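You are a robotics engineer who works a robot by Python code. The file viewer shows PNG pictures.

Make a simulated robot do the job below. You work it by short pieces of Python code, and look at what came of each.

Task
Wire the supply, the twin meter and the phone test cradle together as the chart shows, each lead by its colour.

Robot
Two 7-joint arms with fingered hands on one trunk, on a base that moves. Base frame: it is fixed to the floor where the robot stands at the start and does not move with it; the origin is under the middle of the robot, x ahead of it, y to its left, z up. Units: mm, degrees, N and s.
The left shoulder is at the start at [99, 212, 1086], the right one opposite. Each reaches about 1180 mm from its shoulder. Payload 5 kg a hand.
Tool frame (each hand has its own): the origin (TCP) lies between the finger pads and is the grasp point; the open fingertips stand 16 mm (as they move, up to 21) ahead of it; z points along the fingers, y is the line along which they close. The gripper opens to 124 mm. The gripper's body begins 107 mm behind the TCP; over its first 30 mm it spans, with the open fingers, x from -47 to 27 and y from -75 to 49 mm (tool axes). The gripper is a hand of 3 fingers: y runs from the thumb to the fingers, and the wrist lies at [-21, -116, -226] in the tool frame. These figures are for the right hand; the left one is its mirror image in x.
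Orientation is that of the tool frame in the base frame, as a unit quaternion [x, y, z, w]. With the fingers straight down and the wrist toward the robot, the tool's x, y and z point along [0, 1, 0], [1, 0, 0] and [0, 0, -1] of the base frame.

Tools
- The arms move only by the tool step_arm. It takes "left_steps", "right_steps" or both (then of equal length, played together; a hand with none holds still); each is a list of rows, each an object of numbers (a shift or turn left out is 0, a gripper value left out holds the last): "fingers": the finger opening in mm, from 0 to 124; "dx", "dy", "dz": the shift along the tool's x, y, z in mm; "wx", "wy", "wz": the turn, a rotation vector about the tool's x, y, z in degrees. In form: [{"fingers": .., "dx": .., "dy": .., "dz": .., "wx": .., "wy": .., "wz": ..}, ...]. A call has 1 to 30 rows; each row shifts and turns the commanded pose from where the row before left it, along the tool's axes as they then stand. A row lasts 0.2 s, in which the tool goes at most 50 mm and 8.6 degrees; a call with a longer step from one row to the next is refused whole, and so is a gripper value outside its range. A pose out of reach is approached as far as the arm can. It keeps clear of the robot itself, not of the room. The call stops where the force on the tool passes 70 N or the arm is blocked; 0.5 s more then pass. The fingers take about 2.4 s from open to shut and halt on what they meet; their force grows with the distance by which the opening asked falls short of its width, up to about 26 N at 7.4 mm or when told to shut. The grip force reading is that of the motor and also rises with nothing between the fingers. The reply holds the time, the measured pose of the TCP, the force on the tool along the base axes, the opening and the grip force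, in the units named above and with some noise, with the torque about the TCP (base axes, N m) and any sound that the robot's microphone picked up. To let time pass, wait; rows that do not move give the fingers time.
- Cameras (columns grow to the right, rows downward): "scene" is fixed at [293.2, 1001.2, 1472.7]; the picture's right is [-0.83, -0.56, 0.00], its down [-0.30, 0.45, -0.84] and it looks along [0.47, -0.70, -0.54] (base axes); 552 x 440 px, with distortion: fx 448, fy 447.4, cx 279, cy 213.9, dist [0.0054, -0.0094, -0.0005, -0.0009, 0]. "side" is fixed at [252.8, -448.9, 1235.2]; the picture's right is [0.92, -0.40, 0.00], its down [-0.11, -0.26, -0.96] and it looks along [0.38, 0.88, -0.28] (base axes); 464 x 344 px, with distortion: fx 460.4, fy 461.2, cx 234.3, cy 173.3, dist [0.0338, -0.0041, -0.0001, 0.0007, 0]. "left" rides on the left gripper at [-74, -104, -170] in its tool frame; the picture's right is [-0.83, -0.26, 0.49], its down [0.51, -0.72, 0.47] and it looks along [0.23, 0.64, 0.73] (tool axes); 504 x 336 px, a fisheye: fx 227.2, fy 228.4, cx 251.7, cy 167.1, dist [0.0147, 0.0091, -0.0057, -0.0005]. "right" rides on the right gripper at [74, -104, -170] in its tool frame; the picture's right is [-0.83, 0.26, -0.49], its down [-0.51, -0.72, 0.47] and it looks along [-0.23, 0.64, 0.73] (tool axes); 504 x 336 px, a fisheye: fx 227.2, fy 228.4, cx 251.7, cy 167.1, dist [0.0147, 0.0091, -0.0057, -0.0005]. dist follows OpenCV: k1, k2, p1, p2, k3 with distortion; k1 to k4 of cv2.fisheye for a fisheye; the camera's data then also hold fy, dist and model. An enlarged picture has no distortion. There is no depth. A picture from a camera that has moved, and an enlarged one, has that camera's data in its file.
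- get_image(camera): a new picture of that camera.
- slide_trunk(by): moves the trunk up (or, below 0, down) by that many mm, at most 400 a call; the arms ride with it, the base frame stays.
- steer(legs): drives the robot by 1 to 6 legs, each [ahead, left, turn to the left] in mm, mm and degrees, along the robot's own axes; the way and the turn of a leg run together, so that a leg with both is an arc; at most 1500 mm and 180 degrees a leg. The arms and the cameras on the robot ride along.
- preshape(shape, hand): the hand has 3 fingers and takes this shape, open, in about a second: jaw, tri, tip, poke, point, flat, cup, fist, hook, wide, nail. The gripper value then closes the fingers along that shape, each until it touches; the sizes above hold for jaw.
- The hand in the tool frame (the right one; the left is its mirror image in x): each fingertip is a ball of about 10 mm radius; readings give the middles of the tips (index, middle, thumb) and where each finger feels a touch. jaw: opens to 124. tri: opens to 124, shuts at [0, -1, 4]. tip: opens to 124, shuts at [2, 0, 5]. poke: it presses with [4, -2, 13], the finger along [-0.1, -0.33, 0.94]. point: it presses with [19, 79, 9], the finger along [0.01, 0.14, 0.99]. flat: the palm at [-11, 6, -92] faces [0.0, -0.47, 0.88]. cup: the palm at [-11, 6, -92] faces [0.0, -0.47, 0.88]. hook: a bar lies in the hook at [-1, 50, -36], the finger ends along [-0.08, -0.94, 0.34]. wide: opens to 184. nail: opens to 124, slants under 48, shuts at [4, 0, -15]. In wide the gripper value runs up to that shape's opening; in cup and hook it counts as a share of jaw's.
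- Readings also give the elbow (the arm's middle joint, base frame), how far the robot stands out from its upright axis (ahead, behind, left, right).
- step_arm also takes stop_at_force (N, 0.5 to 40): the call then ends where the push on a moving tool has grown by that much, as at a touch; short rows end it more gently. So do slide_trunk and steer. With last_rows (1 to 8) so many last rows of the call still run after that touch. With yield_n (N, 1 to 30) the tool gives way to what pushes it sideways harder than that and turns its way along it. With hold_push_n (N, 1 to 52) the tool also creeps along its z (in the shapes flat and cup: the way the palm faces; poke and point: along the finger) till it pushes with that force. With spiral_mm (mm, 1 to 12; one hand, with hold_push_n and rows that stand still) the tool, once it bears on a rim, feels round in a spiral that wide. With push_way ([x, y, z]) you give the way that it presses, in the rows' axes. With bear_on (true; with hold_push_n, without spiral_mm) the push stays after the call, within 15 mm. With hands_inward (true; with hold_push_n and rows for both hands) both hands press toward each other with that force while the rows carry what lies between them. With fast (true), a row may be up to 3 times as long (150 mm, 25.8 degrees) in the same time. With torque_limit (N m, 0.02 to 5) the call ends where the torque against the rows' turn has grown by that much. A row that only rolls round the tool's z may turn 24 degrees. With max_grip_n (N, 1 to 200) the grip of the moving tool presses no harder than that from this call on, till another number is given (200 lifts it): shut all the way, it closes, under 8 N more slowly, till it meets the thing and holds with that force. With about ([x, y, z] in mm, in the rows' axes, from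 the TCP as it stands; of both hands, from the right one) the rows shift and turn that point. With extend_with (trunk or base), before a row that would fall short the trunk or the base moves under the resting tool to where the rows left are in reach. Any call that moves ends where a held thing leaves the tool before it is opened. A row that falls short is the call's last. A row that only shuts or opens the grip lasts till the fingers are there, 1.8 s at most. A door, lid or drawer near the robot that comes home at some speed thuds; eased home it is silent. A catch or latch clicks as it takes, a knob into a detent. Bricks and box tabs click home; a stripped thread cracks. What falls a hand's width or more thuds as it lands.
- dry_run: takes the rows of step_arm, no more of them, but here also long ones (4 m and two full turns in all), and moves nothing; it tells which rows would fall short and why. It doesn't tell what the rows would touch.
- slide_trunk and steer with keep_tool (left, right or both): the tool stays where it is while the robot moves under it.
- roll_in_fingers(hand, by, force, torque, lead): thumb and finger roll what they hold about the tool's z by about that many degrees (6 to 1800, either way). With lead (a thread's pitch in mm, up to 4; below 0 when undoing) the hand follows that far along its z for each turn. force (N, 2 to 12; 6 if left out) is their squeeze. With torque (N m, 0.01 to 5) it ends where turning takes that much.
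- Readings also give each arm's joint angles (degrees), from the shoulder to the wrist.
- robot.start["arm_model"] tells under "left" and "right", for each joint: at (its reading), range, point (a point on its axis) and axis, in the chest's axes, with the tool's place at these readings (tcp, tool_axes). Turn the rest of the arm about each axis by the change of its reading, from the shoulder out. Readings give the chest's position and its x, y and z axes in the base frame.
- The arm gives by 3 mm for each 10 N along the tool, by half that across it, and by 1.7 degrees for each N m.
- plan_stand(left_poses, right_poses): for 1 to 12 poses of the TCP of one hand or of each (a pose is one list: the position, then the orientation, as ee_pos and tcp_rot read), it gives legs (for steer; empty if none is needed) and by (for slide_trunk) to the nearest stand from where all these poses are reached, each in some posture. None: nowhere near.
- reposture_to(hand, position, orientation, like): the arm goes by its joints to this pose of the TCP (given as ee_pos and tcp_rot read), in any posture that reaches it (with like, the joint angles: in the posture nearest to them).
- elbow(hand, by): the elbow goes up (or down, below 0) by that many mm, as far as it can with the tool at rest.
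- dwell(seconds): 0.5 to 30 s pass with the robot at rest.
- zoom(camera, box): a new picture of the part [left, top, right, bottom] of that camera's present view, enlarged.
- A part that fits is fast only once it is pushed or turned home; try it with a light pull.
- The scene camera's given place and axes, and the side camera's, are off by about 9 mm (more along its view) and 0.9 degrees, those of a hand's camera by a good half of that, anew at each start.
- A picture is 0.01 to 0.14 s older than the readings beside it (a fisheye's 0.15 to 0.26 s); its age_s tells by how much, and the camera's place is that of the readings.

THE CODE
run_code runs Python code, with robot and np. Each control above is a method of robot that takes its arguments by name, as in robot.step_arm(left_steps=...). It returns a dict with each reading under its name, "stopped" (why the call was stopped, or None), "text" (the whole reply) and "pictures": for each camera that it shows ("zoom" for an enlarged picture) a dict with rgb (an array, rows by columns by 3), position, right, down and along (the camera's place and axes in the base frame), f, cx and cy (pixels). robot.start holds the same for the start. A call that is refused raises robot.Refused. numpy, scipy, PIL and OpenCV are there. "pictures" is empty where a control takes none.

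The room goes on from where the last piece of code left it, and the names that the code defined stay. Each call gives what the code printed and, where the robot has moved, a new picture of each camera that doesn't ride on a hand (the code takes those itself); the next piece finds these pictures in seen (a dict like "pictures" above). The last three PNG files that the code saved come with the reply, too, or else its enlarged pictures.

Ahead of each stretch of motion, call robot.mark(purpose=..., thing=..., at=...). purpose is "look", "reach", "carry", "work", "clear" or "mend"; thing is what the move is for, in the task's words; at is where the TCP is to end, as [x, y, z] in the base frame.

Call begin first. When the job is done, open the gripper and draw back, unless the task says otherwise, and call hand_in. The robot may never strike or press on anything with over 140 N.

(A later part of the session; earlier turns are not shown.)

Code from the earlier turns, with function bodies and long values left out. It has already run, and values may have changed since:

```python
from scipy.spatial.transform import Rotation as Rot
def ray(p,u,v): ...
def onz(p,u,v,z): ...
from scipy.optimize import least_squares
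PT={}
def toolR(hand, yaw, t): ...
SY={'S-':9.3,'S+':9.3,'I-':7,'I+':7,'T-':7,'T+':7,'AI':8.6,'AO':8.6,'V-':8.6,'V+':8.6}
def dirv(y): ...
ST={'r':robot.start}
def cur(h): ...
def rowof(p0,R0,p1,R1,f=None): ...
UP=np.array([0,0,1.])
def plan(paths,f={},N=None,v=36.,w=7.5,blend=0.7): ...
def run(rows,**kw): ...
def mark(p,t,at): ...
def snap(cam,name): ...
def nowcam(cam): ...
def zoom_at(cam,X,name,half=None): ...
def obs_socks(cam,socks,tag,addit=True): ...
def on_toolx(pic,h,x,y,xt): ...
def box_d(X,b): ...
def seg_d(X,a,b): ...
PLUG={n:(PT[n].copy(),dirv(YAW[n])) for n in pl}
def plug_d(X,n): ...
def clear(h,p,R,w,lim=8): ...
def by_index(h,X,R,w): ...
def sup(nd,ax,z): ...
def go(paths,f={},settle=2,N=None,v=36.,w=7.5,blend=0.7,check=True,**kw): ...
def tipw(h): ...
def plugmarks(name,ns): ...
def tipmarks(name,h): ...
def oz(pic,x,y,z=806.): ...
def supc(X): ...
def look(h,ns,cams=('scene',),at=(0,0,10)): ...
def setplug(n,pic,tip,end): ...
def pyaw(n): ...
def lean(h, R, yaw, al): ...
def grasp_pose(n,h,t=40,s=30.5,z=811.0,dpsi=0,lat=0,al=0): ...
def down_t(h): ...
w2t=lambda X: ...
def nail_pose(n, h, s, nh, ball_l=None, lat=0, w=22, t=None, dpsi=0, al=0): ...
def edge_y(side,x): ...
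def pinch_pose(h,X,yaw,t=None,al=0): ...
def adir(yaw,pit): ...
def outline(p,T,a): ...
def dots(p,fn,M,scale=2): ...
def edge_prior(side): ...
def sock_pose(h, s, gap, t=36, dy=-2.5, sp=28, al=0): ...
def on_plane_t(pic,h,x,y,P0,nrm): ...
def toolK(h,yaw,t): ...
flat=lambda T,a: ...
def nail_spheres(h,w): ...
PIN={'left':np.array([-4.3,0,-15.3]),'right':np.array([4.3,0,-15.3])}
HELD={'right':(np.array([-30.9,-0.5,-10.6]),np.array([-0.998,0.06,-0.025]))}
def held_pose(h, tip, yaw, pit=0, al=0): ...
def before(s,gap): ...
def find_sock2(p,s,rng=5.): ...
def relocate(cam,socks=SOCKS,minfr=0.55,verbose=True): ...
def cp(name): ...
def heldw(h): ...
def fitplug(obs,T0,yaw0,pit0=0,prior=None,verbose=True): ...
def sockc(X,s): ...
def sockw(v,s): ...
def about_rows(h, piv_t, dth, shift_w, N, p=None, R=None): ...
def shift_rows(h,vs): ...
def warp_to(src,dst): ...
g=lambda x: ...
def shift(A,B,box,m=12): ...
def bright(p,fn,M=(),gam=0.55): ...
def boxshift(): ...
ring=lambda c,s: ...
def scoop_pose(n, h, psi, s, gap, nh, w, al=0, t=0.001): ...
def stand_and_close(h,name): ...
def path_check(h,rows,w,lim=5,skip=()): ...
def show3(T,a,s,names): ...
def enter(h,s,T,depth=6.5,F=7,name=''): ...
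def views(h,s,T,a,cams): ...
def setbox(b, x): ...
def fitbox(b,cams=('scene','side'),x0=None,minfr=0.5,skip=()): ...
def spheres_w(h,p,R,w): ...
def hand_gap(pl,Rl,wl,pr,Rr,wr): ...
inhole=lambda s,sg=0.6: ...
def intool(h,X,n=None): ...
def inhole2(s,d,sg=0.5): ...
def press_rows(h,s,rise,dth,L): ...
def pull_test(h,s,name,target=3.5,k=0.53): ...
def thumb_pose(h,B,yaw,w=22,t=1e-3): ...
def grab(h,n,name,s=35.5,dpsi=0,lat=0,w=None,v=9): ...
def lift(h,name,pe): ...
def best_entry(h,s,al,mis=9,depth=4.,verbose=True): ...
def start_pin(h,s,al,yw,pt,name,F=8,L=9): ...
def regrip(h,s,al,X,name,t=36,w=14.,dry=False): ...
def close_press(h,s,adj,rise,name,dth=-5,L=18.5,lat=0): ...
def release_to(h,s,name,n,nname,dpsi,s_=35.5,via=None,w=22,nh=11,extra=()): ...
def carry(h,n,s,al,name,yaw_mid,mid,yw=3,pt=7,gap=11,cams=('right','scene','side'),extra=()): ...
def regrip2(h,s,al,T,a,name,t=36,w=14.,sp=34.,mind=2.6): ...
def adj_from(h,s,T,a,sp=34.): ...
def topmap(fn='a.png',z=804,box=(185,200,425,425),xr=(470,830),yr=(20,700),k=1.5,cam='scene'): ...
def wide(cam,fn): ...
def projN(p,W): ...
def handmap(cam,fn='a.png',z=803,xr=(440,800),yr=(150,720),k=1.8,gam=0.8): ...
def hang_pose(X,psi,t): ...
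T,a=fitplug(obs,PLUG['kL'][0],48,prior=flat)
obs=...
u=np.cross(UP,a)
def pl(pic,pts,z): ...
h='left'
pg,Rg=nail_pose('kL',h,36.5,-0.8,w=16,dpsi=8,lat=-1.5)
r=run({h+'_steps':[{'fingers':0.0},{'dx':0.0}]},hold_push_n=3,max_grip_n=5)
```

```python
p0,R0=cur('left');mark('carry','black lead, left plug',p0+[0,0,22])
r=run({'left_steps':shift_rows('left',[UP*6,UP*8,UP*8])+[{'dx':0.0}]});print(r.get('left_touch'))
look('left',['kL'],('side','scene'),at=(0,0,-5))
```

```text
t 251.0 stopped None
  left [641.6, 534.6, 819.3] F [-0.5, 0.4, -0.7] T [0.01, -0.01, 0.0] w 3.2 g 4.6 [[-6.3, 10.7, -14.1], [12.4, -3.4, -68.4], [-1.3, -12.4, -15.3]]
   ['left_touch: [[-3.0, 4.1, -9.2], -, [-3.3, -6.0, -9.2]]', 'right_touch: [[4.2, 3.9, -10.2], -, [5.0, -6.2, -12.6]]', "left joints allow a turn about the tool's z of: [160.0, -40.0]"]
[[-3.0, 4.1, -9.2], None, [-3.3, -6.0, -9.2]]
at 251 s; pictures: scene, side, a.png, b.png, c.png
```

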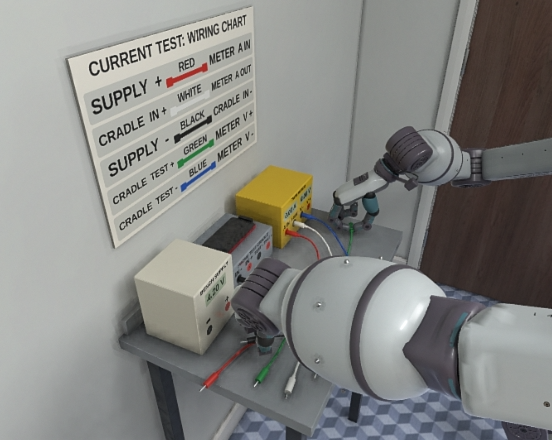

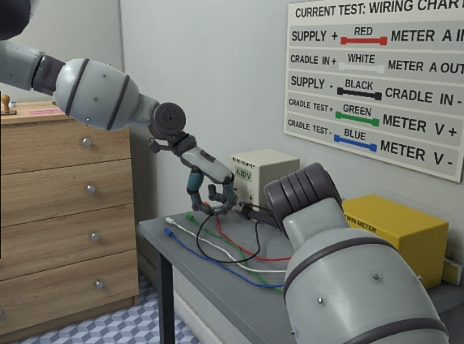

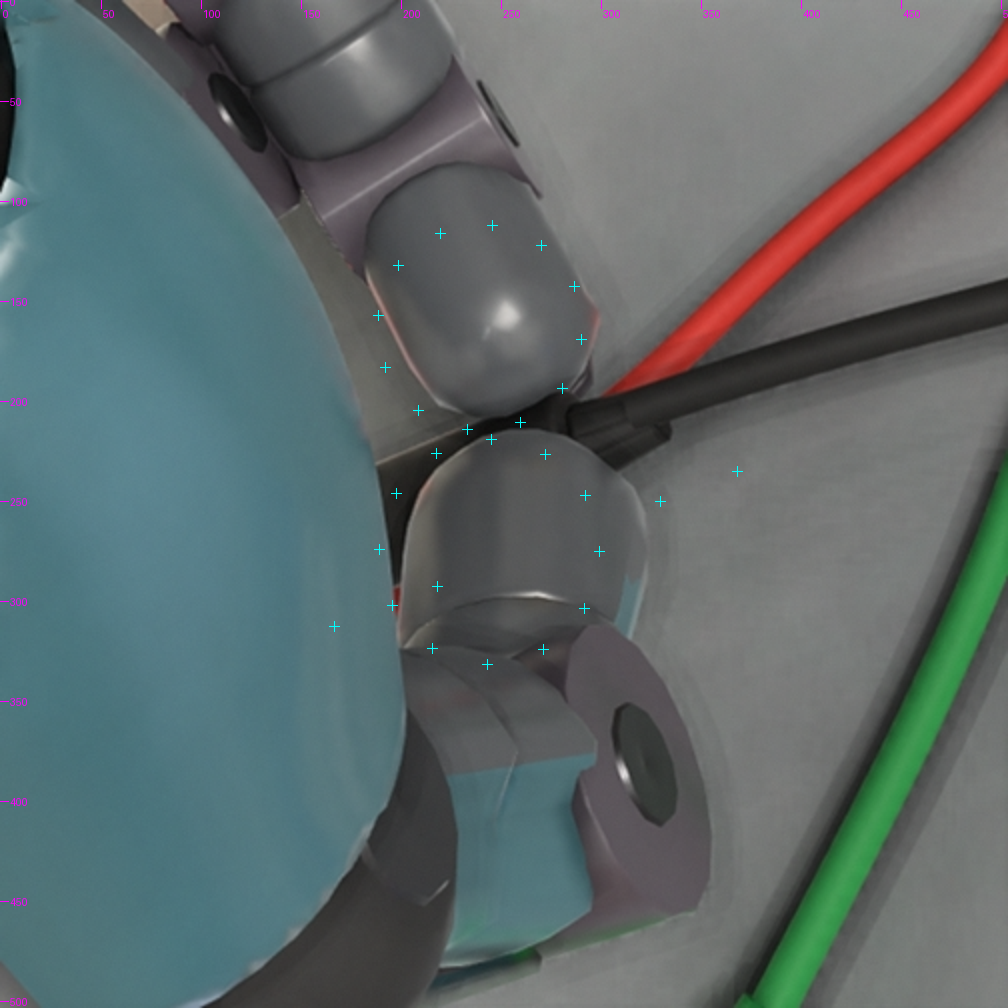

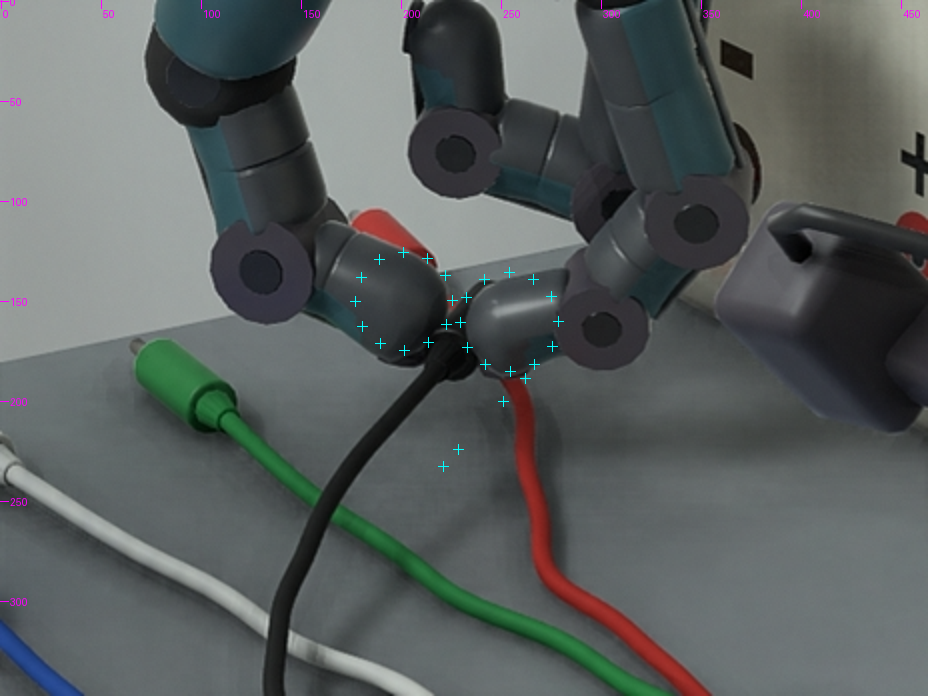

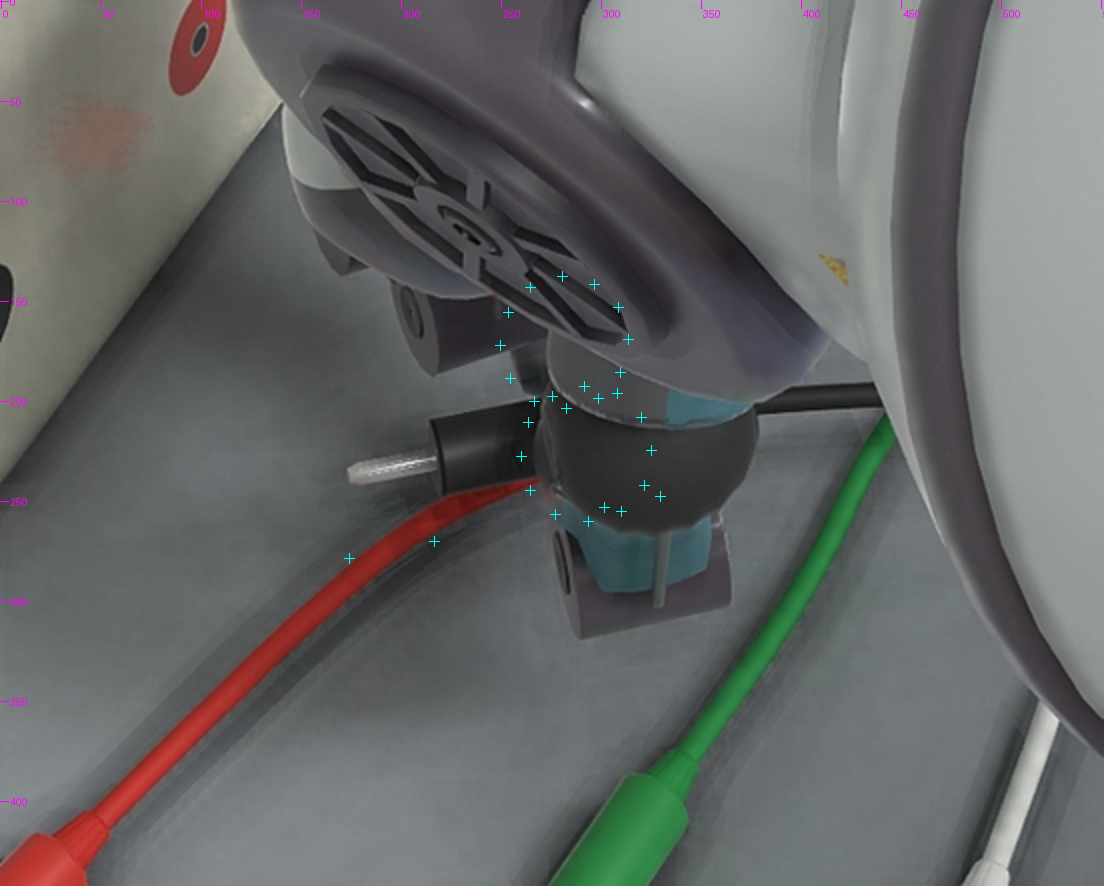

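```python
h='left';HELD[h]=(np.array([32.3,1.5,-10.5]),np.array([0.99,0.1,0.0]))
def pitched(X,yaw,pit):
    return hang_pose(X,yaw-180,90-pit) if pit>0 else pinch_pose('left',X,yaw)
wps=[(*pitched([636,545,900],58,0),26),(*pitched([640,620,1020],70,0),34),(*pitched([705,765,1010],82,0),36),(*pitched([760,838,900],88,5),32),(*pitched([765,835,815],94,15),24)]
rows=plan({h:wps});path_check(h,rows,5,10,skip=('kL',));print(len(rows['left_steps']))
p0,R0=cur(h);P=[(p0,R0)]+[w[:2] for w in wps]
print(robot.dry_run(left_steps=[rowof(*P[i],*P[i+1]) for i in range(len(wps))])['text'])
c=nowcam('side');print('chest foot',onz(c,135,306,0),onz(c,5,341,0))
for x,y in [(262,510),(320,537),(375,562)]:
    o,d=ray(cp('s_w'),x/2,y/2);print([(o+d*(z-o[2])/d[2]).round() for z in (770,740)])
print('corners',[oz('s_w',x,y,800).round() for x,y in [(132,412),(1020,820),(510,482)]])
```

```text
21
every row is in reach
left fingertips at the last pose, as now bent (base frame): [[777.0, 834.0, 814.0], [760.0, 865.0, 862.0], [753.0, 837.0, 815.0]]
chest foot [ 621.56 1512.67    0.  ] [  65.4  1479.22    0.  ]
[array([816., 657., 770.]), array([838., 643., 740.])]
[array([786., 653., 770.]), array([807., 639., 740.])]
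[array([758., 649., 770.]), array([778., 635., 740.])]
corners [array([878., 666., 800.]), array([476., 615., 800.]), array([721., 605., 800.])]
at 251 s; pictures: scene, side
```

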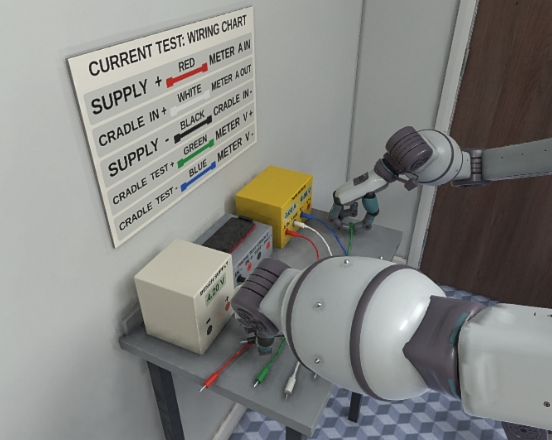

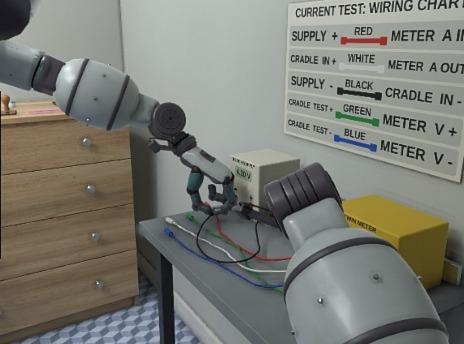

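```python
print('baseboard',[oz('s_w',x,y,0).round() for x,y in [(640,885),(722,760)]],[oz('s_w',x,y,80).round() for x,y in [(555,885),(678,705)]])
wps=[(*pitched([636,545,900],58,0),26),(*pitched([640,620,1020],70,0),34),(*pitched([705,765,1010],82,0),36),(*pitched([750,836,900],88,5),32),(*pitched([754,832,815],94,15),24)]
mark('carry','black lead, laid aside to free the other leads',wps[-1][0])
r=go({h:wps},f={h:0},settle=2,max_grip_n=10);print(r.get('left_touch'),r['left_elbow'],r['left_joint angles'])
wide('left','a.png');wide('scene','b.png');p=zoom_at('side',[660,520,810],'d_t',90);bright(p,'c.png',(),0.8)
```

```text
baseboard [array([900., 375.,   0.]), array([911., 262.,   0.])] [array([917., 441.,  80.]), array([932., 284.,  80.])]
t 256.1 stopped None
  left [755.8, 832.1, 798.7] F [-0.4, -0.7, -1.3] T [0.01, -0.05, 0.02] w 2.2 g 10.0 [[-6.3, 10.7, -14.1], [13.8, -3.5, -70.7], [-1.3, -12.4, -15.3]]
   ['left_mean force: [0.2, 0.1, -0.24]', 'left_touch: [[-3.4, 4.9, -8.5], -, [-2.1, -5.2, -7.9]]', 'right_mean force: [0.27, 0.02, -0.01]', 'right_touch: [[4.2, 4.1, -9.6], -, [4.2, -7.7, -13.3]]', "left joints allow a turn about the tool's z of: [20.0, -120.0]"]
[[-3.4, 4.9, -8.5], None, [-2.1, -5.2, -7.9]] [286.0, 653.8, 1112.9] [-38.4, 109.8, 47.0, 44.4, 150.8, -51.2, -39.7]
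at 256 s; pictures: scene, side, a.png, b.png, c.png
```

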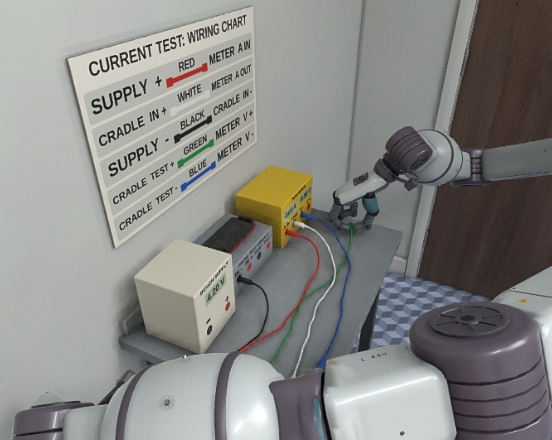

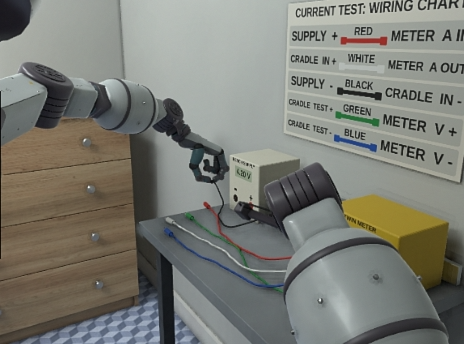

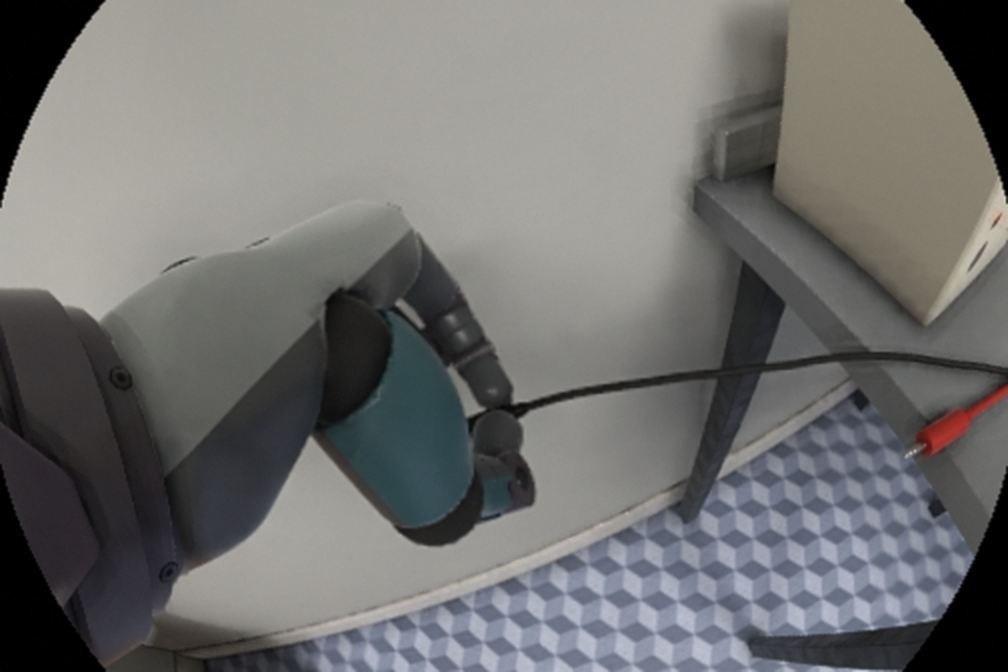

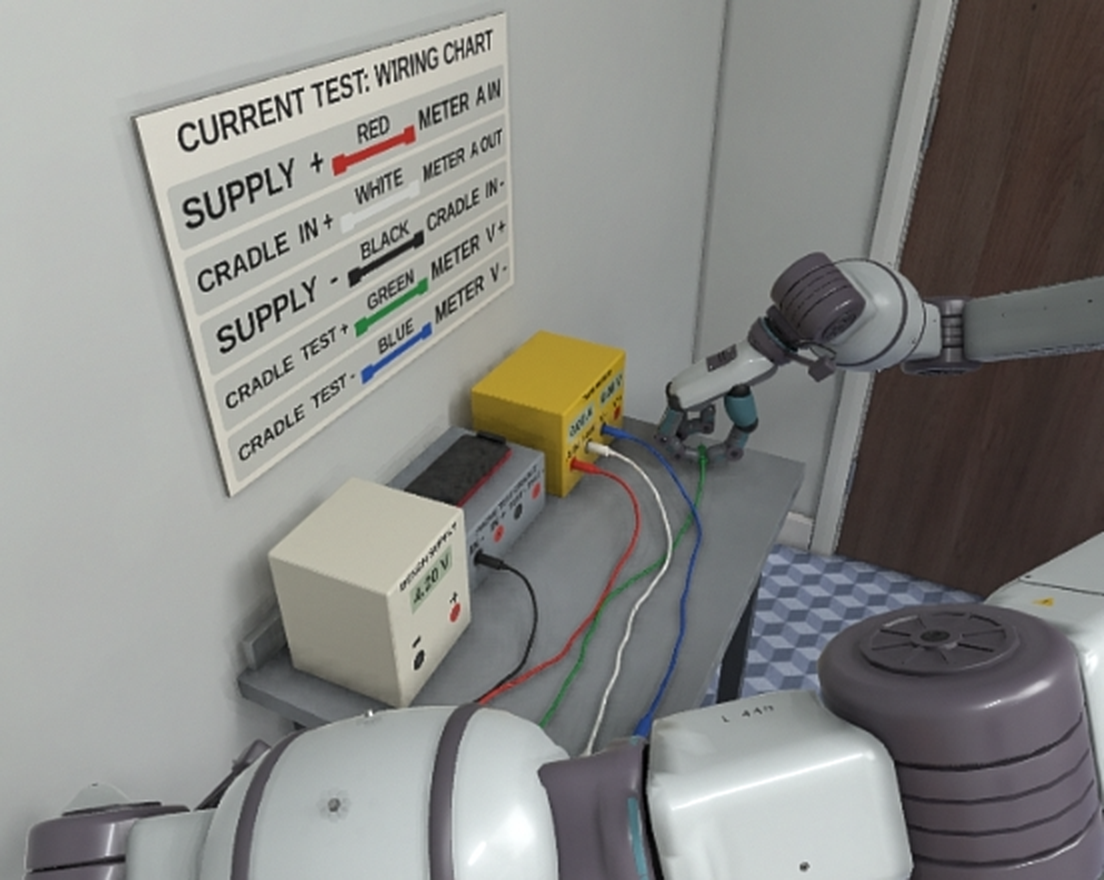

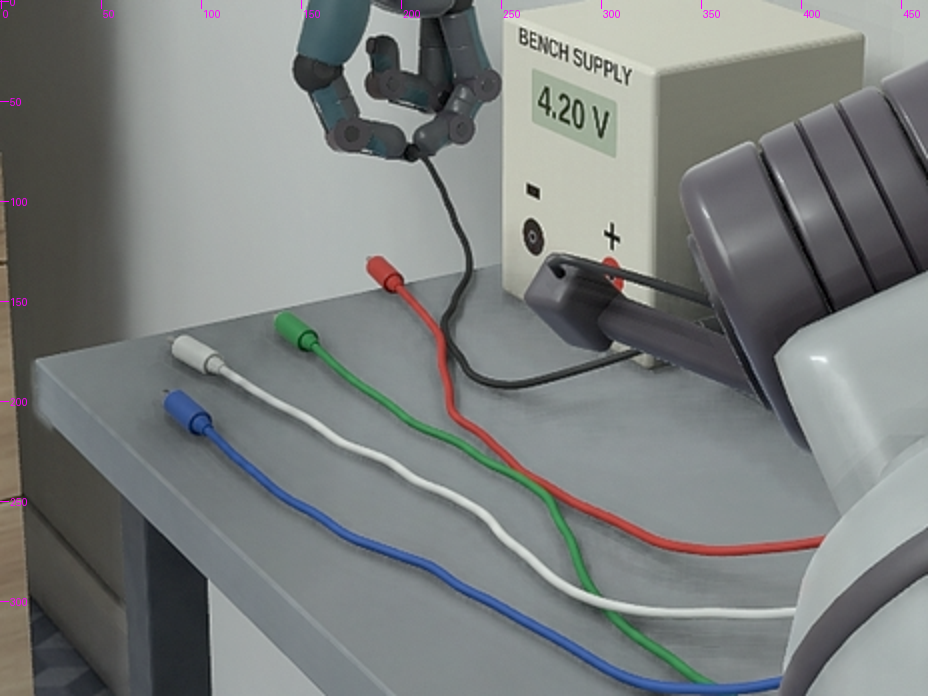

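```python
cs=nowcam('scene');cl=nowcam('left')
A=[onz(cs,x/2-.5,y/2-.5,z) for x,y,z in [(503,565,840),(520,575,832),(533,597,815),(535,630,803),(525,660,802),(500,685,802),(480,700,802)]]
B=[oz('d_t',x,y,802) for x,y in [(560,375),(500,385),(465,370),(447,330),(455,300),(467,275)]]
Cc=[onz(cl,x/2-.5,y/2-.5,802) for x,y in [(1000,370),(940,363),(880,357),(850,357)]]
for Q in (A,B,Cc): print(np.round(Q).tolist())
print('rL',[onz(cl,x/2-.5,y/2-.5,806).round() for x,y in [(906,457),(925,446),(968,418),(1000,398)]])
print('edge',[onz(cl,x/2-.5,y/2-.5,800).round() for x,y in [(697,185),(800,298),(870,372),(960,480)]],'corner',onz(cl,925/2,324/2,800))
T,a=heldw('left');print(T-a*49.7)
```

```text
[[736.0, 426.0, 840.0], [717.0, 422.0, 832.0], [697.0, 427.0, 815.0], [675.0, 455.0, 803.0], [661.0, 493.0, 802.0], [662.0, 532.0, 802.0], [667.0, 557.0, 802.0]]
[[696.0, 490.0, 802.0], [666.0, 491.0, 802.0], [658.0, 514.0, 802.0], [669.0, 564.0, 802.0], [689.0, 601.0, 802.0], [708.0, 632.0, 802.0]]
[[675.0, 575.0, 802.0], [697.0, 613.0, 802.0], [715.0, 646.0, 802.0], [722.0, 662.0, 802.0]]
rL [array([667., 668., 806.]), array([666., 655., 806.]), array([665., 622., 806.]), array([663., 593., 806.])]
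edge [array([876., 667., 800.]), array([765., 664., 800.]), array([712., 655., 800.]), array([643., 641., 800.])] corner [719.37 601.79 800.  ]
[753.25 818.07 813.3 ]
at 256 s; pictures: none, as the robot has not moved
```

```python
for yw,pt in [(110,50),(115,58),(120,65),(125,72)]:
    wps=[(*pitched([748,835,738],100,28),24),(*pitched([738,787,668],(100+yw)/2,(28+pt)/2+3),24),(*pitched([727,718,628],yw,pt),18)]
    rows=plan({h:wps});p1,R1=wps[-1][:2]
    print(yw,pt,len(rows['left_steps']),'wrist',(p1+R1@[21,-116,-226]).round(),'cam',(p1+R1@[-74,-104,-170]).round(),robot.dry_run(**rows)['text'][:200])
print([ (j['range'],j['at']) for j in robot.start['arm_model']['left']['joints']] if 'joints' in robot.start['arm_model']['left'] else robot.start['arm_model']['left'])
```

```text
110 50 13 wrist [557. 845. 744.] cam [604. 752. 781.] left hand would fall short: row 5, 6, 7, 8, 9, 10, 11, 12 (row 5: joint 1, 5 at its end (1 is at the shoulder); short by 5.0 mm and 1.0 degrees; another posture of the arm reaches the last pose; with 
115 58 13 wrist [541. 843. 718.] cam [593. 759. 769.] left hand would fall short: row 5, 6, 7, 8, 9, 10, 11, 12 (row 5: joint 1, 5 at its end (1 is at the shoulder); short by 9.0 mm and 2.0 degrees; another posture of the arm reaches the last pose; with 
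120 65 13 wrist [526. 835. 694.] cam [582. 762. 757.] left hand would fall short: row 5, 6, 7, 8, 9, 10, 11, 12, 13 (row 5: joint 1, 5 at its end (1 is at the shoulder); short by 10.0 mm and 3.0 degrees; another posture of the arm reaches the last pose; 
125 72 13 wrist [513. 822. 669.] cam [570. 761. 742.] left hand would fall short: row 5, 6, 7, 8, 9, 10, 11, 12, 13 (row 5: joint 1, 5 at its end (1 is at the shoulder); short by 12.0 mm and 4.0 degrees; another posture of the arm reaches the last pose; 
{'at': [31.67, 78.84, 56.81, 120.52, 90.19, -106.92, 22.02], 'range': [[-66.0, 170.0], [-23.0, 147.0], [-147.0, 147.0], [2.0, 144.0], [-164.0, 164.0], [-115.0, 115.0], [-172.0, 172.0]], 'point': [[20.0, 127.9, 0.0], [20.0, 211.7, 0.0], [34.6, 352.5, -23.6], [69.8, 686.9, -43.4], [70.6, 669.5, 101.4], [64.1, 561.8, 381.6], [116.7, 561.8, 365.7]], 'axis': [[0.0, -1.0, 0.0], [0.8511, 0.0, 0.525], [-0.1016, -0.9811, 0.1647], [0.9942, -0.1059, -0.0177], [0.0216, 0.3587, -0.9332], [-0.1085, -0.9271, -0.3588], [-0.9571, -0.0001, 0.2896]], 'slides': [False, False, False, False, False, False, False], 'tcp': [290.6, 540.5, 267.9], 'tool_axes': [[-0.0001, 1.0, 0.0], [0.8073, 0.0001, 0.5901], [0.5901, 0.0, -0.8073]]}
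at 256 s; pictures: scene, side
```

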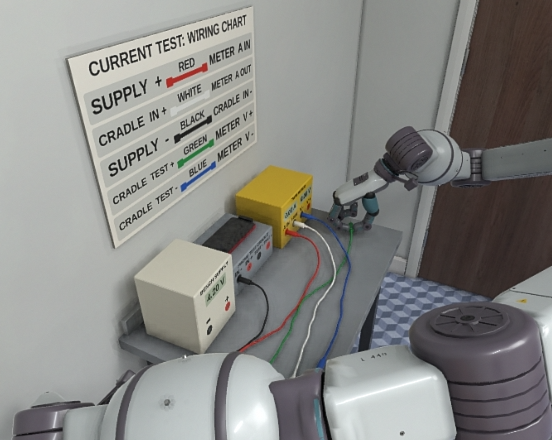

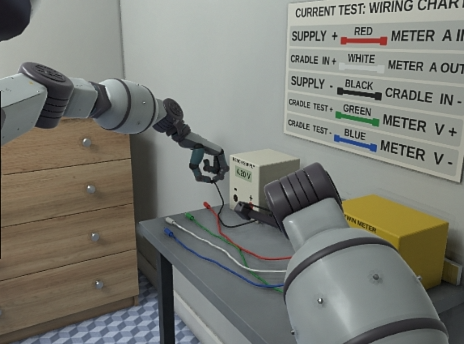

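```python
def chest(r=None):
    r=r or ST['r'];return np.array(r['chest position'],float),np.array(r['chest axes'],float).T
def fk(h,q,ch=None):
    m=robot.start['arm_model'][h];c,C=ch or chest();R=np.eye(3);t=np.zeros(3);pts=[]
    for i in range(7):
        P=np.array(m['point'][i]);A=np.array(m['axis'][i]);A=A/np.linalg.norm(A);pts.append(c+C@(R@P+t))
        Ri=Rot.from_rotvec(A*np.radians(q[i]-m['at'][i])).as_matrix();t=t+R@(P-Ri@P);R=R@Ri
    return c+C@(R@np.array(m['tcp'])+t),C@R@np.array(m['tool_axes']).T,pts
q=np.array(ST['r']['left_joint angles']);p,R,pts=fk('left',q);print(p,cur('left')[0],np.abs(R-cur('left')[1]).max(),np.round(pts),chest()[0])
def ik(h,p,R,q0,ch=None,wq=0.02,m=3):
    rg=np.array(robot.start['arm_model'][h]['range']);q0=np.clip(q0,rg[:,0]+m+.01,rg[:,1]-m-.01)
    def f(q):
        a,B,_=fk(h,q,ch);return np.r_[a-p,np.degrees(Rot.from_matrix(R.T@B).as_rotvec())*4,(q-q0)*wq]
    so=least_squares(f,q0,bounds=(rg[:,0]+m,rg[:,1]-m));return so.x,np.linalg.norm(so.fun[:6])
for yw,pt in [(110,50),(125,65),(140,65)]:
    p1,R1=pitched([727,718,628],yw,pt)
    sols=[]
    for k in range(14):
        rg=np.array(robot.start['arm_model']['left']['range']);q0=np.random.uniform(rg[:,0],rg[:,1]) if k else q
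        s,e=ik('left',p1,R1,q0)
        if e<1: sols.append((s.round().tolist(),fk('left',s)[2][3].round().tolist()))
    print(yw,pt);[print('  ',s) for s in sorted(sols)]
```

```text
[755.35 831.8  799.38] [755.8 832.1 798.7] 0.0021440212389097647 [[  98.  128. 1088.]
 [  98.  212. 1088.]
 [ 145.  347. 1101.]
 [ 284.  653. 1115.]
 [ 387.  753. 1092.]
 [ 635.  903. 1012.]
 [ 669.  894.  969.]] [  81.7   -0.1 1100.1]
110 50
   ([-56.0, 138.0, -25.0, 53.0, -77.0, -74.0, -72.0], [443.0, 543.0, 1046.0])
   ([55.0, 40.0, 29.0, 53.0, -101.0, 72.0, 166.0], [243.0, 534.0, 764.0])
   ([56.0, 39.0, 32.0, 53.0, -105.0, 74.0, 166.0], [252.0, 525.0, 759.0])
   ([58.0, 68.0, -37.0, 53.0, -32.0, 45.0, 152.0], [200.0, 647.0, 915.0])
   ([80.0, 23.0, 76.0, 53.0, 22.0, -95.0, -32.0], [399.0, 434.0, 788.0])
   ([104.0, 72.0, -113.0, 53.0, -161.0, -43.0, -52.0], [256.0, 657.0, 1008.0])
   ([104.0, 72.0, -113.0, 53.0, -161.0, -43.0, -52.0], [256.0, 657.0, 1009.0])
   ([104.0, 72.0, -113.0, 53.0, -161.0, -43.0, -52.0], [256.0, 657.0, 1009.0])
   ([106.0, 26.0, 116.0, 53.0, -31.0, -93.0, -58.0], [483.0, 450.0, 929.0])
125 65
   ([-63.0, 111.0, 35.0, 59.0, 68.0, 48.0, 110.0], [280.0, 652.0, 1030.0])
   ([-58.0, 139.0, -24.0, 59.0, 120.0, 78.0, 112.0], [444.0, 539.0, 1031.0])
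   ([-55.0, 132.0, -13.0, 59.0, -71.0, -71.0, -71.0], [412.0, 572.0, 1048.0])
   ([59.0, 25.0, 55.0, 59.0, 63.0, -76.0, -8.0], [282.0, 441.0, 709.0])
   ([75.0, 19.0, 79.0, 59.0, 36.0, -89.0, -19.0], [381.0, 398.0, 749.0])
   ([79.0, 75.0, -85.0, 59.0, 36.0, 37.0, 122.0], [209.0, 664.0, 974.0])
   ([80.0, 75.0, -86.0, 59.0, 36.0, 37.0, 122.0], [211.0, 664.0, 976.0])
   ([89.0, 75.0, -99.0, 59.0, -137.0, -39.0, -61.0], [222.0, 664.0, 987.0])
   ([107.0, 73.0, -127.0, 59.0, -123.0, -43.0, -67.0], [252.0, 660.0, 1013.0])
   ([107.0, 73.0, -126.0, 59.0, -123.0, -43.0, -67.0], [252.0, 660.0, 1012.0])
   ([117.0, 69.0, -144.0, 59.0, -112.0, -47.0, -70.0], [279.0, 652.0, 1029.0])
140 65
   ([-60.0, 106.0, 38.0, 73.0, 92.0, 36.0, 87.0], [244.0, 666.0, 1045.0])
   ([-54.0, 144.0, -28.0, 73.0, -42.0, -75.0, -72.0], [475.0, 506.0, 1057.0])
   ([-54.0, 144.0, -28.0, 73.0, -42.0, -75.0, -72.0], [475.0, 506.0, 1057.0])
   ([-54.0, 144.0, -28.0, 73.0, -42.0, -75.0, -72.0], [475.0, 506.0, 1057.0])
   ([-48.0, 115.0, 12.0, 73.0, -76.0, -47.0, -90.0], [307.0, 643.0, 1076.0])
   ([29.0, 62.0, -6.0, 73.0, -26.0, 13.0, 162.0], [107.0, 632.0, 857.0])
   ([30.0, 49.0, 12.0, 73.0, -72.0, 24.0, -169.0], [103.0, 578.0, 779.0])
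   ([35.0, 39.0, 24.0, 73.0, 90.0, -35.0, 15.0], [125.0, 523.0, 724.0])
   ([41.0, 31.0, 34.0, 73.0, -102.0, 45.0, -167.0], [159.0, 474.0, 691.0])
   ([44.0, 75.0, -39.0, 73.0, 51.0, 17.0, 102.0], [145.0, 667.0, 945.0])
   ([47.0, 23.0, 45.0, 73.0, 67.0, -55.0, 9.0], [207.0, 426.0, 673.0])
   ([80.0, 79.0, -88.0, 73.0, 75.0, 25.0, 90.0], [187.0, 674.0, 997.0])
   ([91.0, 79.0, -102.0, 73.0, 80.0, 28.0, 89.0], [199.0, 674.0, 1009.0])
   ([121.0, 74.0, -144.0, 73.0, 92.0, 37.0, 87.0], [248.0, 665.0, 1047.0])
at 256 s; pictures: none, as the robot has not moved
```

```python
def pitched2(X,yaw,pit,al):
    p,R=pitched(X,yaw,pit);R=lean('left',R,yaw,al);return np.array(X,float)-R@PIN['left'],R
for pt in (25,40,55):
  for yw in (95,115,135):
    out=[]
    for al in (-20,0,20,35):
        wps=[(*pitched2([748,835,738],94+(yw-94)/3,15+(pt-15)/3,al/3),24),(*pitched2([738,787,668],94+(yw-94)*2/3,15+(pt-15)*2/3,al*2/3),24),(*pitched2([727,718,628],yw,pt,al),18)]
        t=robot.dry_run(**plan({h:wps}))['text'];out.append('OK' if t.startswith('every') else t[t.find('(row'):t.find('degrees')].replace('at its end (1 is at the shoulder)',''))
    print(pt,yw,out)
```

```text
25 95 ['OK', 'OK', '(row 6: joint 1, 5 ; short by 8.0 mm and 1.0 ', '(row 5: joint 1, 5 ; short by 12.0 mm and 2.0 ']
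25 115 ['OK', 'OK', '(row 8: joint 1, 5 ; short by 21.0 mm and 3.0 ', '(row 6: joint 1, 5 ; short by 22.0 mm and 4.0 ']
25 135 ['OK', 'OK', 'OK', '(row 7: joint 1, 5 ; short by 23.0 mm and 5.0 ']
40 95 ['(row 7: joint 1, 5 ; short by 21.0 mm and 3.0 ', '(row 6: joint 1, 5 ; short by 9.0 mm and 1.0 ', '(row 5: joint 1, 5 ; short by 13.0 mm and 2.0 ', '(row 4: joint 1, 5 ; short by 6.0 mm and 1.0 ']
40 115 ['OK', '(row 8: joint 1, 5 ; short by 11.0 mm and 2.0 ', '(row 6: joint 1, 5 ; short by 22.0 mm and 3.0 ', '(row 5: joint 1, 5 ; short by 20.0 mm and 4.0 ']
40 135 ['OK', '(row 13: joint 1, 5 ; short by 7.0 mm and 2.0 ', '(row 7: joint 1, 5 ; short by 23.0 mm and 5.0 ', '(row 5: joint 1, 5 ; short by 8.0 mm and 2.0 ']
55 95 ['(row 4: joint 1, 5 ; short by 9.0 mm and 2.0 ', '(row 5: joint 1, 5 ; short by 23.0 mm and 4.0 ', '(row 4: joint 1, 5 ; short by 9.0 mm and 2.0 ', '(row 4: joint 1, 5 ; short by 16.0 mm and 4.0 ']
55 115 ['(row 6: joint 1, 5 ; short by 7.0 mm and 2.0 ', '(row 6: joint 1, 5 ; short by 24.0 mm and 4.0 ', '(row 5: joint 1, 5 ; short by 23.0 mm and 5.0 ', '(row 4: joint 1, 5 ; short by 10.0 mm and 3.0 ']
55 135 ['(row 9: joint 1, 5 ; short by 18.0 mm and 5.0 ', '(row 7: joint 1, 5 ; short by 24.0 mm and 5.0 ', '(row 5: joint 1, 5 ; short by 12.0 mm and 3.0 ', '(row 4: joint 1, 5 ; short by 4.0 mm and 1.0 ']
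at 256 s; pictures: scene, side
```

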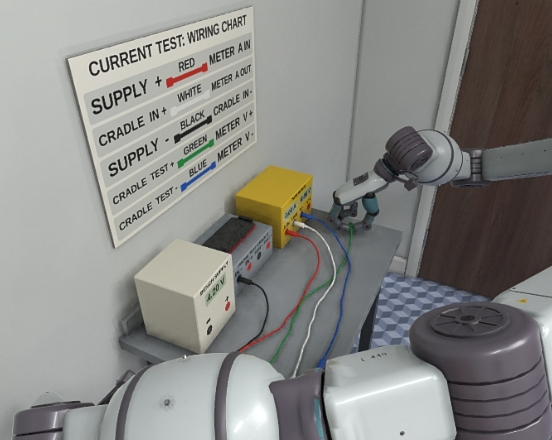

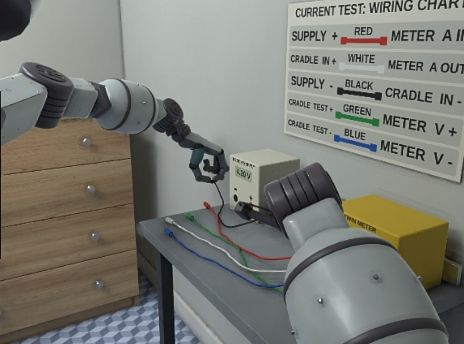

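```python
yw,pt,al=114,39,-19
wps=[(*pitched2([748,835,738],94+(yw-94)/3,15+(pt-15)/3,al/3),24),(*pitched2([738,787,668],94+(yw-94)*2/3,15+(pt-15)*2/3,al*2/3),24),(*pitched2([727,724,634],yw,pt,al),16)]
p1,R1=wps[-1][:2];print([(n,X.round().tolist()) for n,X,r_ in spheres_w('left',p1,R1,5) if n in('cam','wrist','mcp','pip','body')])
mark('carry','black lead, laid aside to free the other leads',p1)
r=go({h:wps},settle=2);print(r.get('left_touch'),r['left_elbow'],r['left_joint angles'])
wide('left','a.png');wide('scene','b.png');p=zoom_at('side',[660,520,810],'d_t',90);bright(p,'c.png',(),0.8)
```

```text
[('pip', [770.0, 762.0, 642.0]), ('mcp', [762.0, 793.0, 686.0]), ('body', [666.0, 806.0, 739.0]), ('cam', [668.0, 745.0, 823.0]), ('wrist', [609.0, 838.0, 812.0])]
t 259.2 stopped None
  left [724.6, 717.8, 620.8] F [-0.5, 0.5, -1.1] T [-0.02, -0.01, 0.02] w 2.2 g 10.6 [[-6.3, 10.7, -14.1], [13.8, -3.5, -70.7], [-1.3, -12.4, -15.3]]
   ['left_mean force: [-0.03, -0.46, 0.02]', 'left_touch: [[-2.6, 5.4, -9.5], -, [-2.3, -5.9, -7.7]]', 'right_mean force: [0.3, -0.27, -0.28]', 'right_touch: [[4.1, 3.8, -9.0], -, [3.5, -7.0, -13.4]]', "left joints allow a turn about the tool's z of: [0.0, -90.0]"]
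[[-2.6, 5.4, -9.5], None, [-2.3, -5.9, -7.7]] [281.0, 654.3, 1045.2] [-60.6, 109.3, 54.5, 53.7, 164.1, -42.1, -14.0]
at 259 s; pictures: scene, side, a.png, b.png, c.png
```

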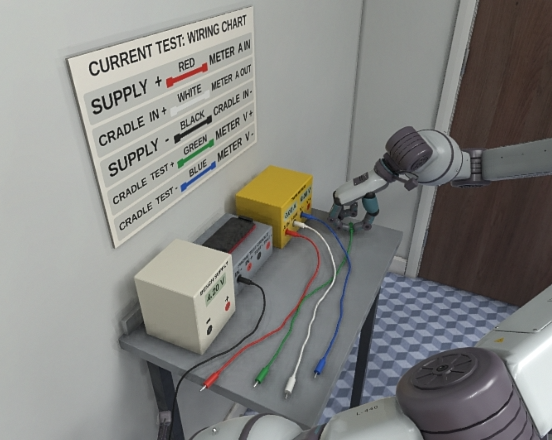

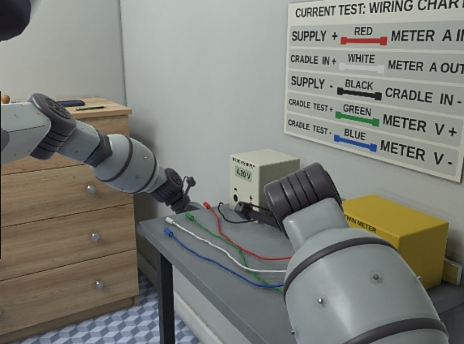

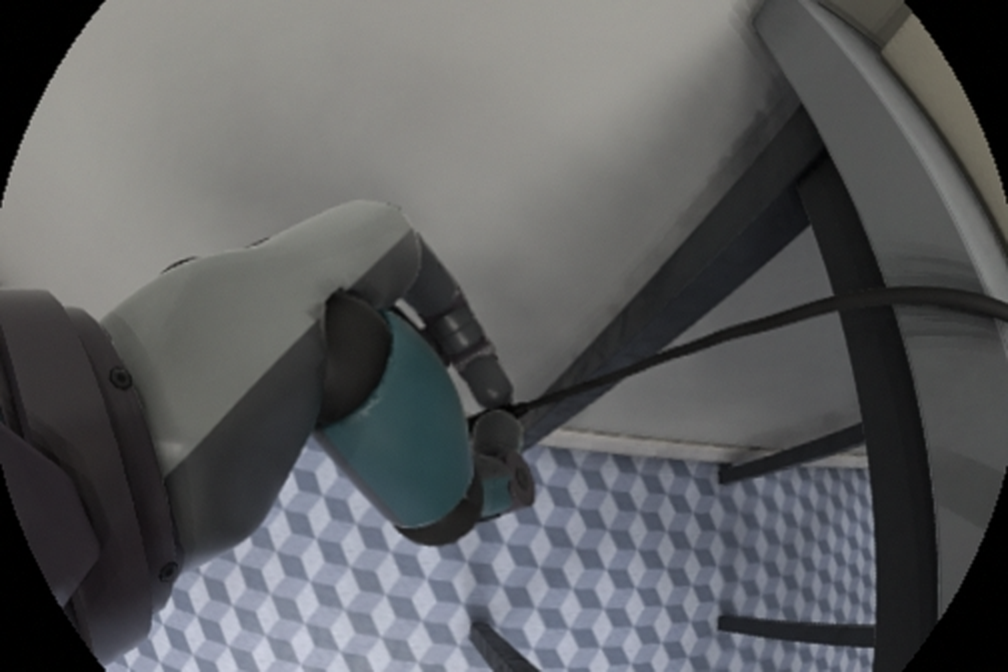

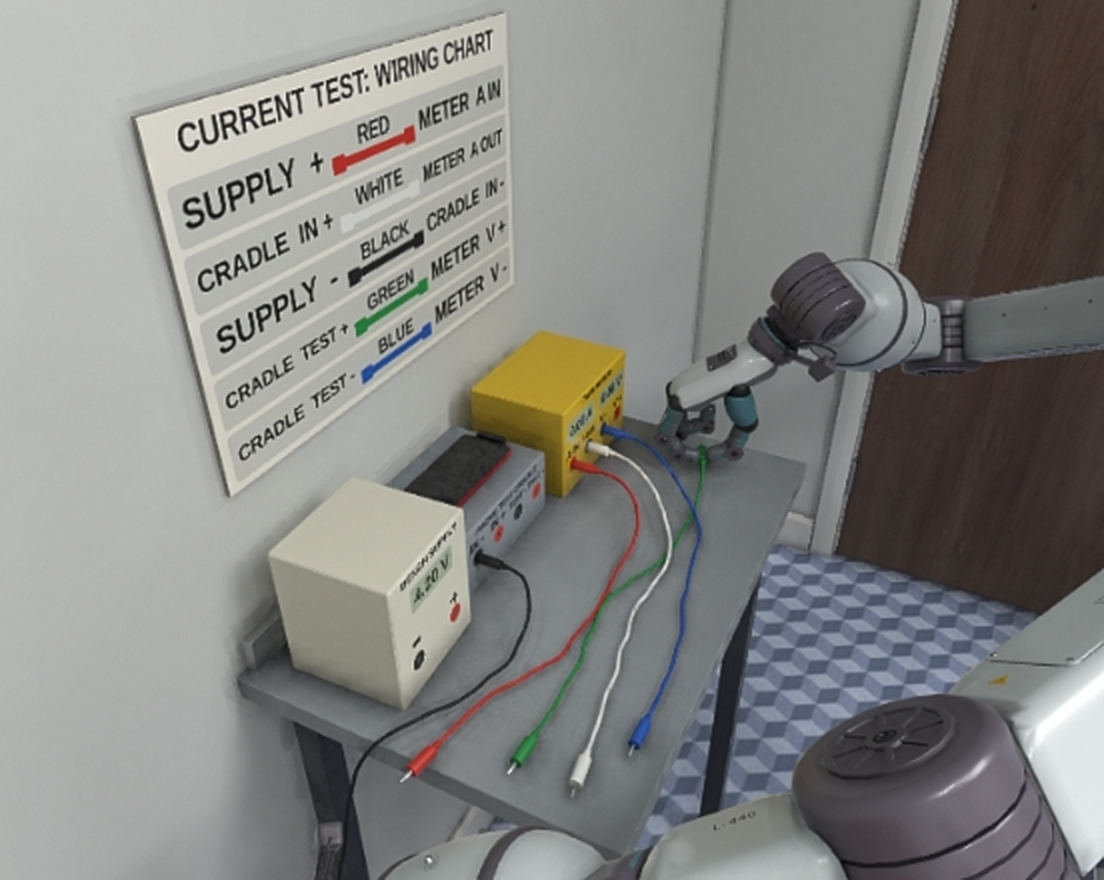

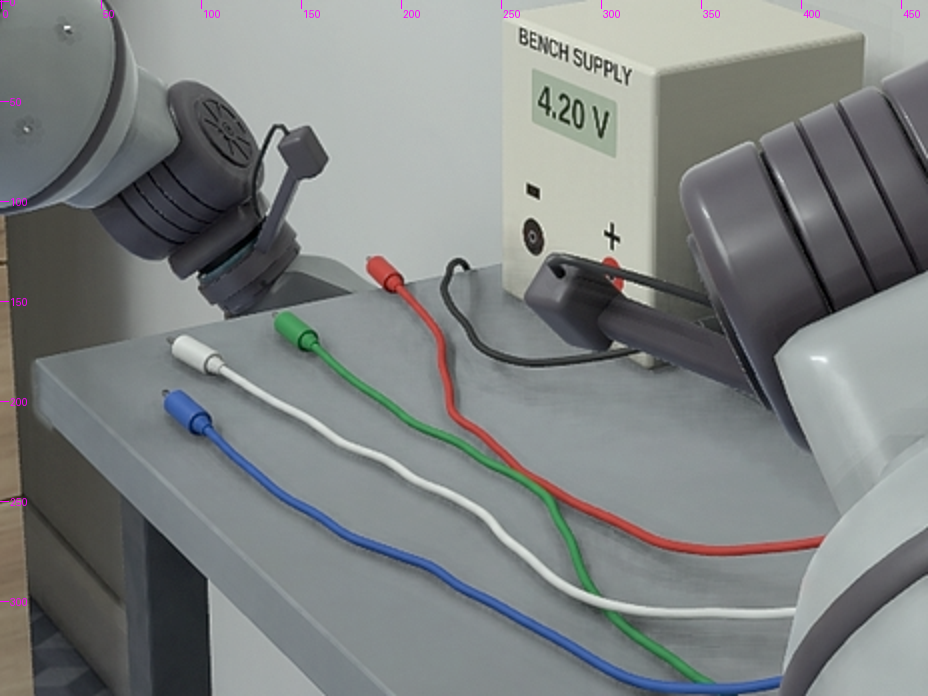

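```python
p0,R0=cur('left');mark('clear','black lead, left plug',p0)
r=run({'left_steps':[{'fingers':30.0},{'dx':0.0},{'dx':0.0},{'dx':0.0}]});print([l for l in r['text'].split('\n') if 'heard' in l])
del PLUG['kL']
wide('left','a.png');p=zoom_at('scene',[725,690,610],'s_t',46);bright(p,'b.png',(),0.7)
HELD['left']=(np.array([32.1,-0.5,-12.5]),np.array([0.995,0,-0.04]))
for al in (8,12,17,22):
    for yw,pt in [(-2,8),(2,8),(5,6),(0,4)]:
        pe,Re=held_pose('left',PT['T+']+dirv(SY['T+'])*3.5,SY['T+']+yw,pt,al);print(al,yw,pt,[c for c in clear('left',pe,Re,5,8) if c[2] not in('gL',)])
for al in (12,17,22):
    G=np.array([-4.7,-1.2,-15.8]);s='T+'
    for t,x in ((36,-31),(32,-20.5)):
        Rt=lean('left',toolR('left',SY[s],t),SY[s],al);pe=PT[s]+sockw([x,0,0],s)-Rt@G;print('press',al,t,clear('left',pe,Rt,14 if t==36 else 8,8))
```

```text
t 261.2 stopped None
  left [724.7, 717.8, 620.9] F [-1.1, 1.0, 0.2] T [-0.01, -0.01, 0.0] w 29.1 g 0.0 [[-3.7, 24.8, -14.4], [12.7, -5.5, -57.2], [-2.9, -25.6, -16.1]]
   ['left_mean force: [0.05, 0.1, -0.08]', 'right_mean force: [-0.11, 0.07, -0.19]', 'right_touch: [[4.2, 4.2, -9.7], -, [3.8, -6.0, -12.9]]', "left joints allow a turn about the tool's z of: [0.0, -90.0]"]
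[]
8 -2 8 [(-2.2, 'mpip', 'meter'), (6.4, 'mdip', 'cradle'), (7.7, 'mmcp', 'meter')]
8 2 8 [(-4.5, 'mpip', 'meter'), (5.6, 'mmcp', 'meter'), (6.4, 'mdip', 'cradle')]
8 5 6 [(-5.7, 'mpip', 'meter'), (4.1, 'mmcp', 'meter'), (5.5, 'mdip', 'cradle'), (7.3, 'mpip', 'cradle')]
8 0 4 [(-3.9, 'mpip', 'meter'), (4.7, 'mdip', 'cradle'), (5.9, 'mmcp', 'meter'), (7.9, 'mpip', 'cradle')]
12 -2 8 [(-0.1, 'mpip', 'meter'), (6.3, 'mdip', 'cradle')]
12 2 8 [(-2.3, 'mpip', 'meter'), (6.5, 'mdip', 'cradle'), (8.0, 'mpip', 'cradle')]
12 5 6 [(-3.6, 'mpip', 'meter'), (5.7, 'mdip', 'cradle'), (6.2, 'mpip', 'cradle')]
12 0 4 [(-1.8, 'mpip', 'meter'), (4.7, 'mdip', 'cradle'), (6.8, 'mpip', 'cradle')]
17 -2 8 [(-0.9, 'wrist', 'supply'), (2.7, 'mpip', 'meter'), (6.2, 'mdip', 'cradle')]
17 2 8 [(-0.1, 'wrist', 'supply'), (0.6, 'mpip', 'meter'), (6.5, 'mdip', 'cradle'), (7.0, 'mpip', 'cradle')]
17 5 6 [(-0.7, 'mpip', 'meter'), (1.4, 'wrist', 'supply'), (4.9, 'mpip', 'cradle'), (5.8, 'mdip', 'cradle')]
17 0 4 [(0.6, 'wrist', 'supply'), (1.1, 'mpip', 'meter'), (4.7, 'mdip', 'cradle'), (5.6, 'mpip', 'cradle')]
22 -2 8 [(-17.0, 'wrist', 'supply'), (5.8, 'mpip', 'meter'), (6.1, 'mdip', 'cradle'), (7.9, 'mpip', 'cradle')]
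22 2 8 [(-16.6, 'wrist', 'supply'), (3.8, 'mpip', 'meter'), (6.3, 'mpip', 'cradle'), (6.5, 'mdip', 'cradle')]
22 5 6 [(-14.9, 'wrist', 'supply'), (2.5, 'mpip', 'meter'), (4.0, 'mpip', 'cradle'), (6.0, 'mdip', 'cradle')]
22 0 4 [(-15.7, 'wrist', 'supply'), (4.3, 'mpip', 'meter'), (4.7, 'mdip', 'cradle'), (4.7, 'mpip', 'cradle')]
press 12 36 [(4.7, 'mpip', 'meter')]
press 12 32 [(-1.9, 'mpip', 'meter'), (5.7, 'mdip', 'cradle'), (6.5, 'mpip', 'cradle')]
press 17 36 [(6.8, 'mpip', 'meter')]
press 17 32 [(1.2, 'mpip', 'meter'), (4.9, 'mpip', 'cradle'), (5.7, 'mdip', 'cradle')]
press 22 36 []
press 22 32 [(3.7, 'mpip', 'cradle'), (4.6, 'mpip', 'meter'), (5.7, 'mdip', 'cradle')]
at 262 s; pictures: scene, side, a.png, b.png
```

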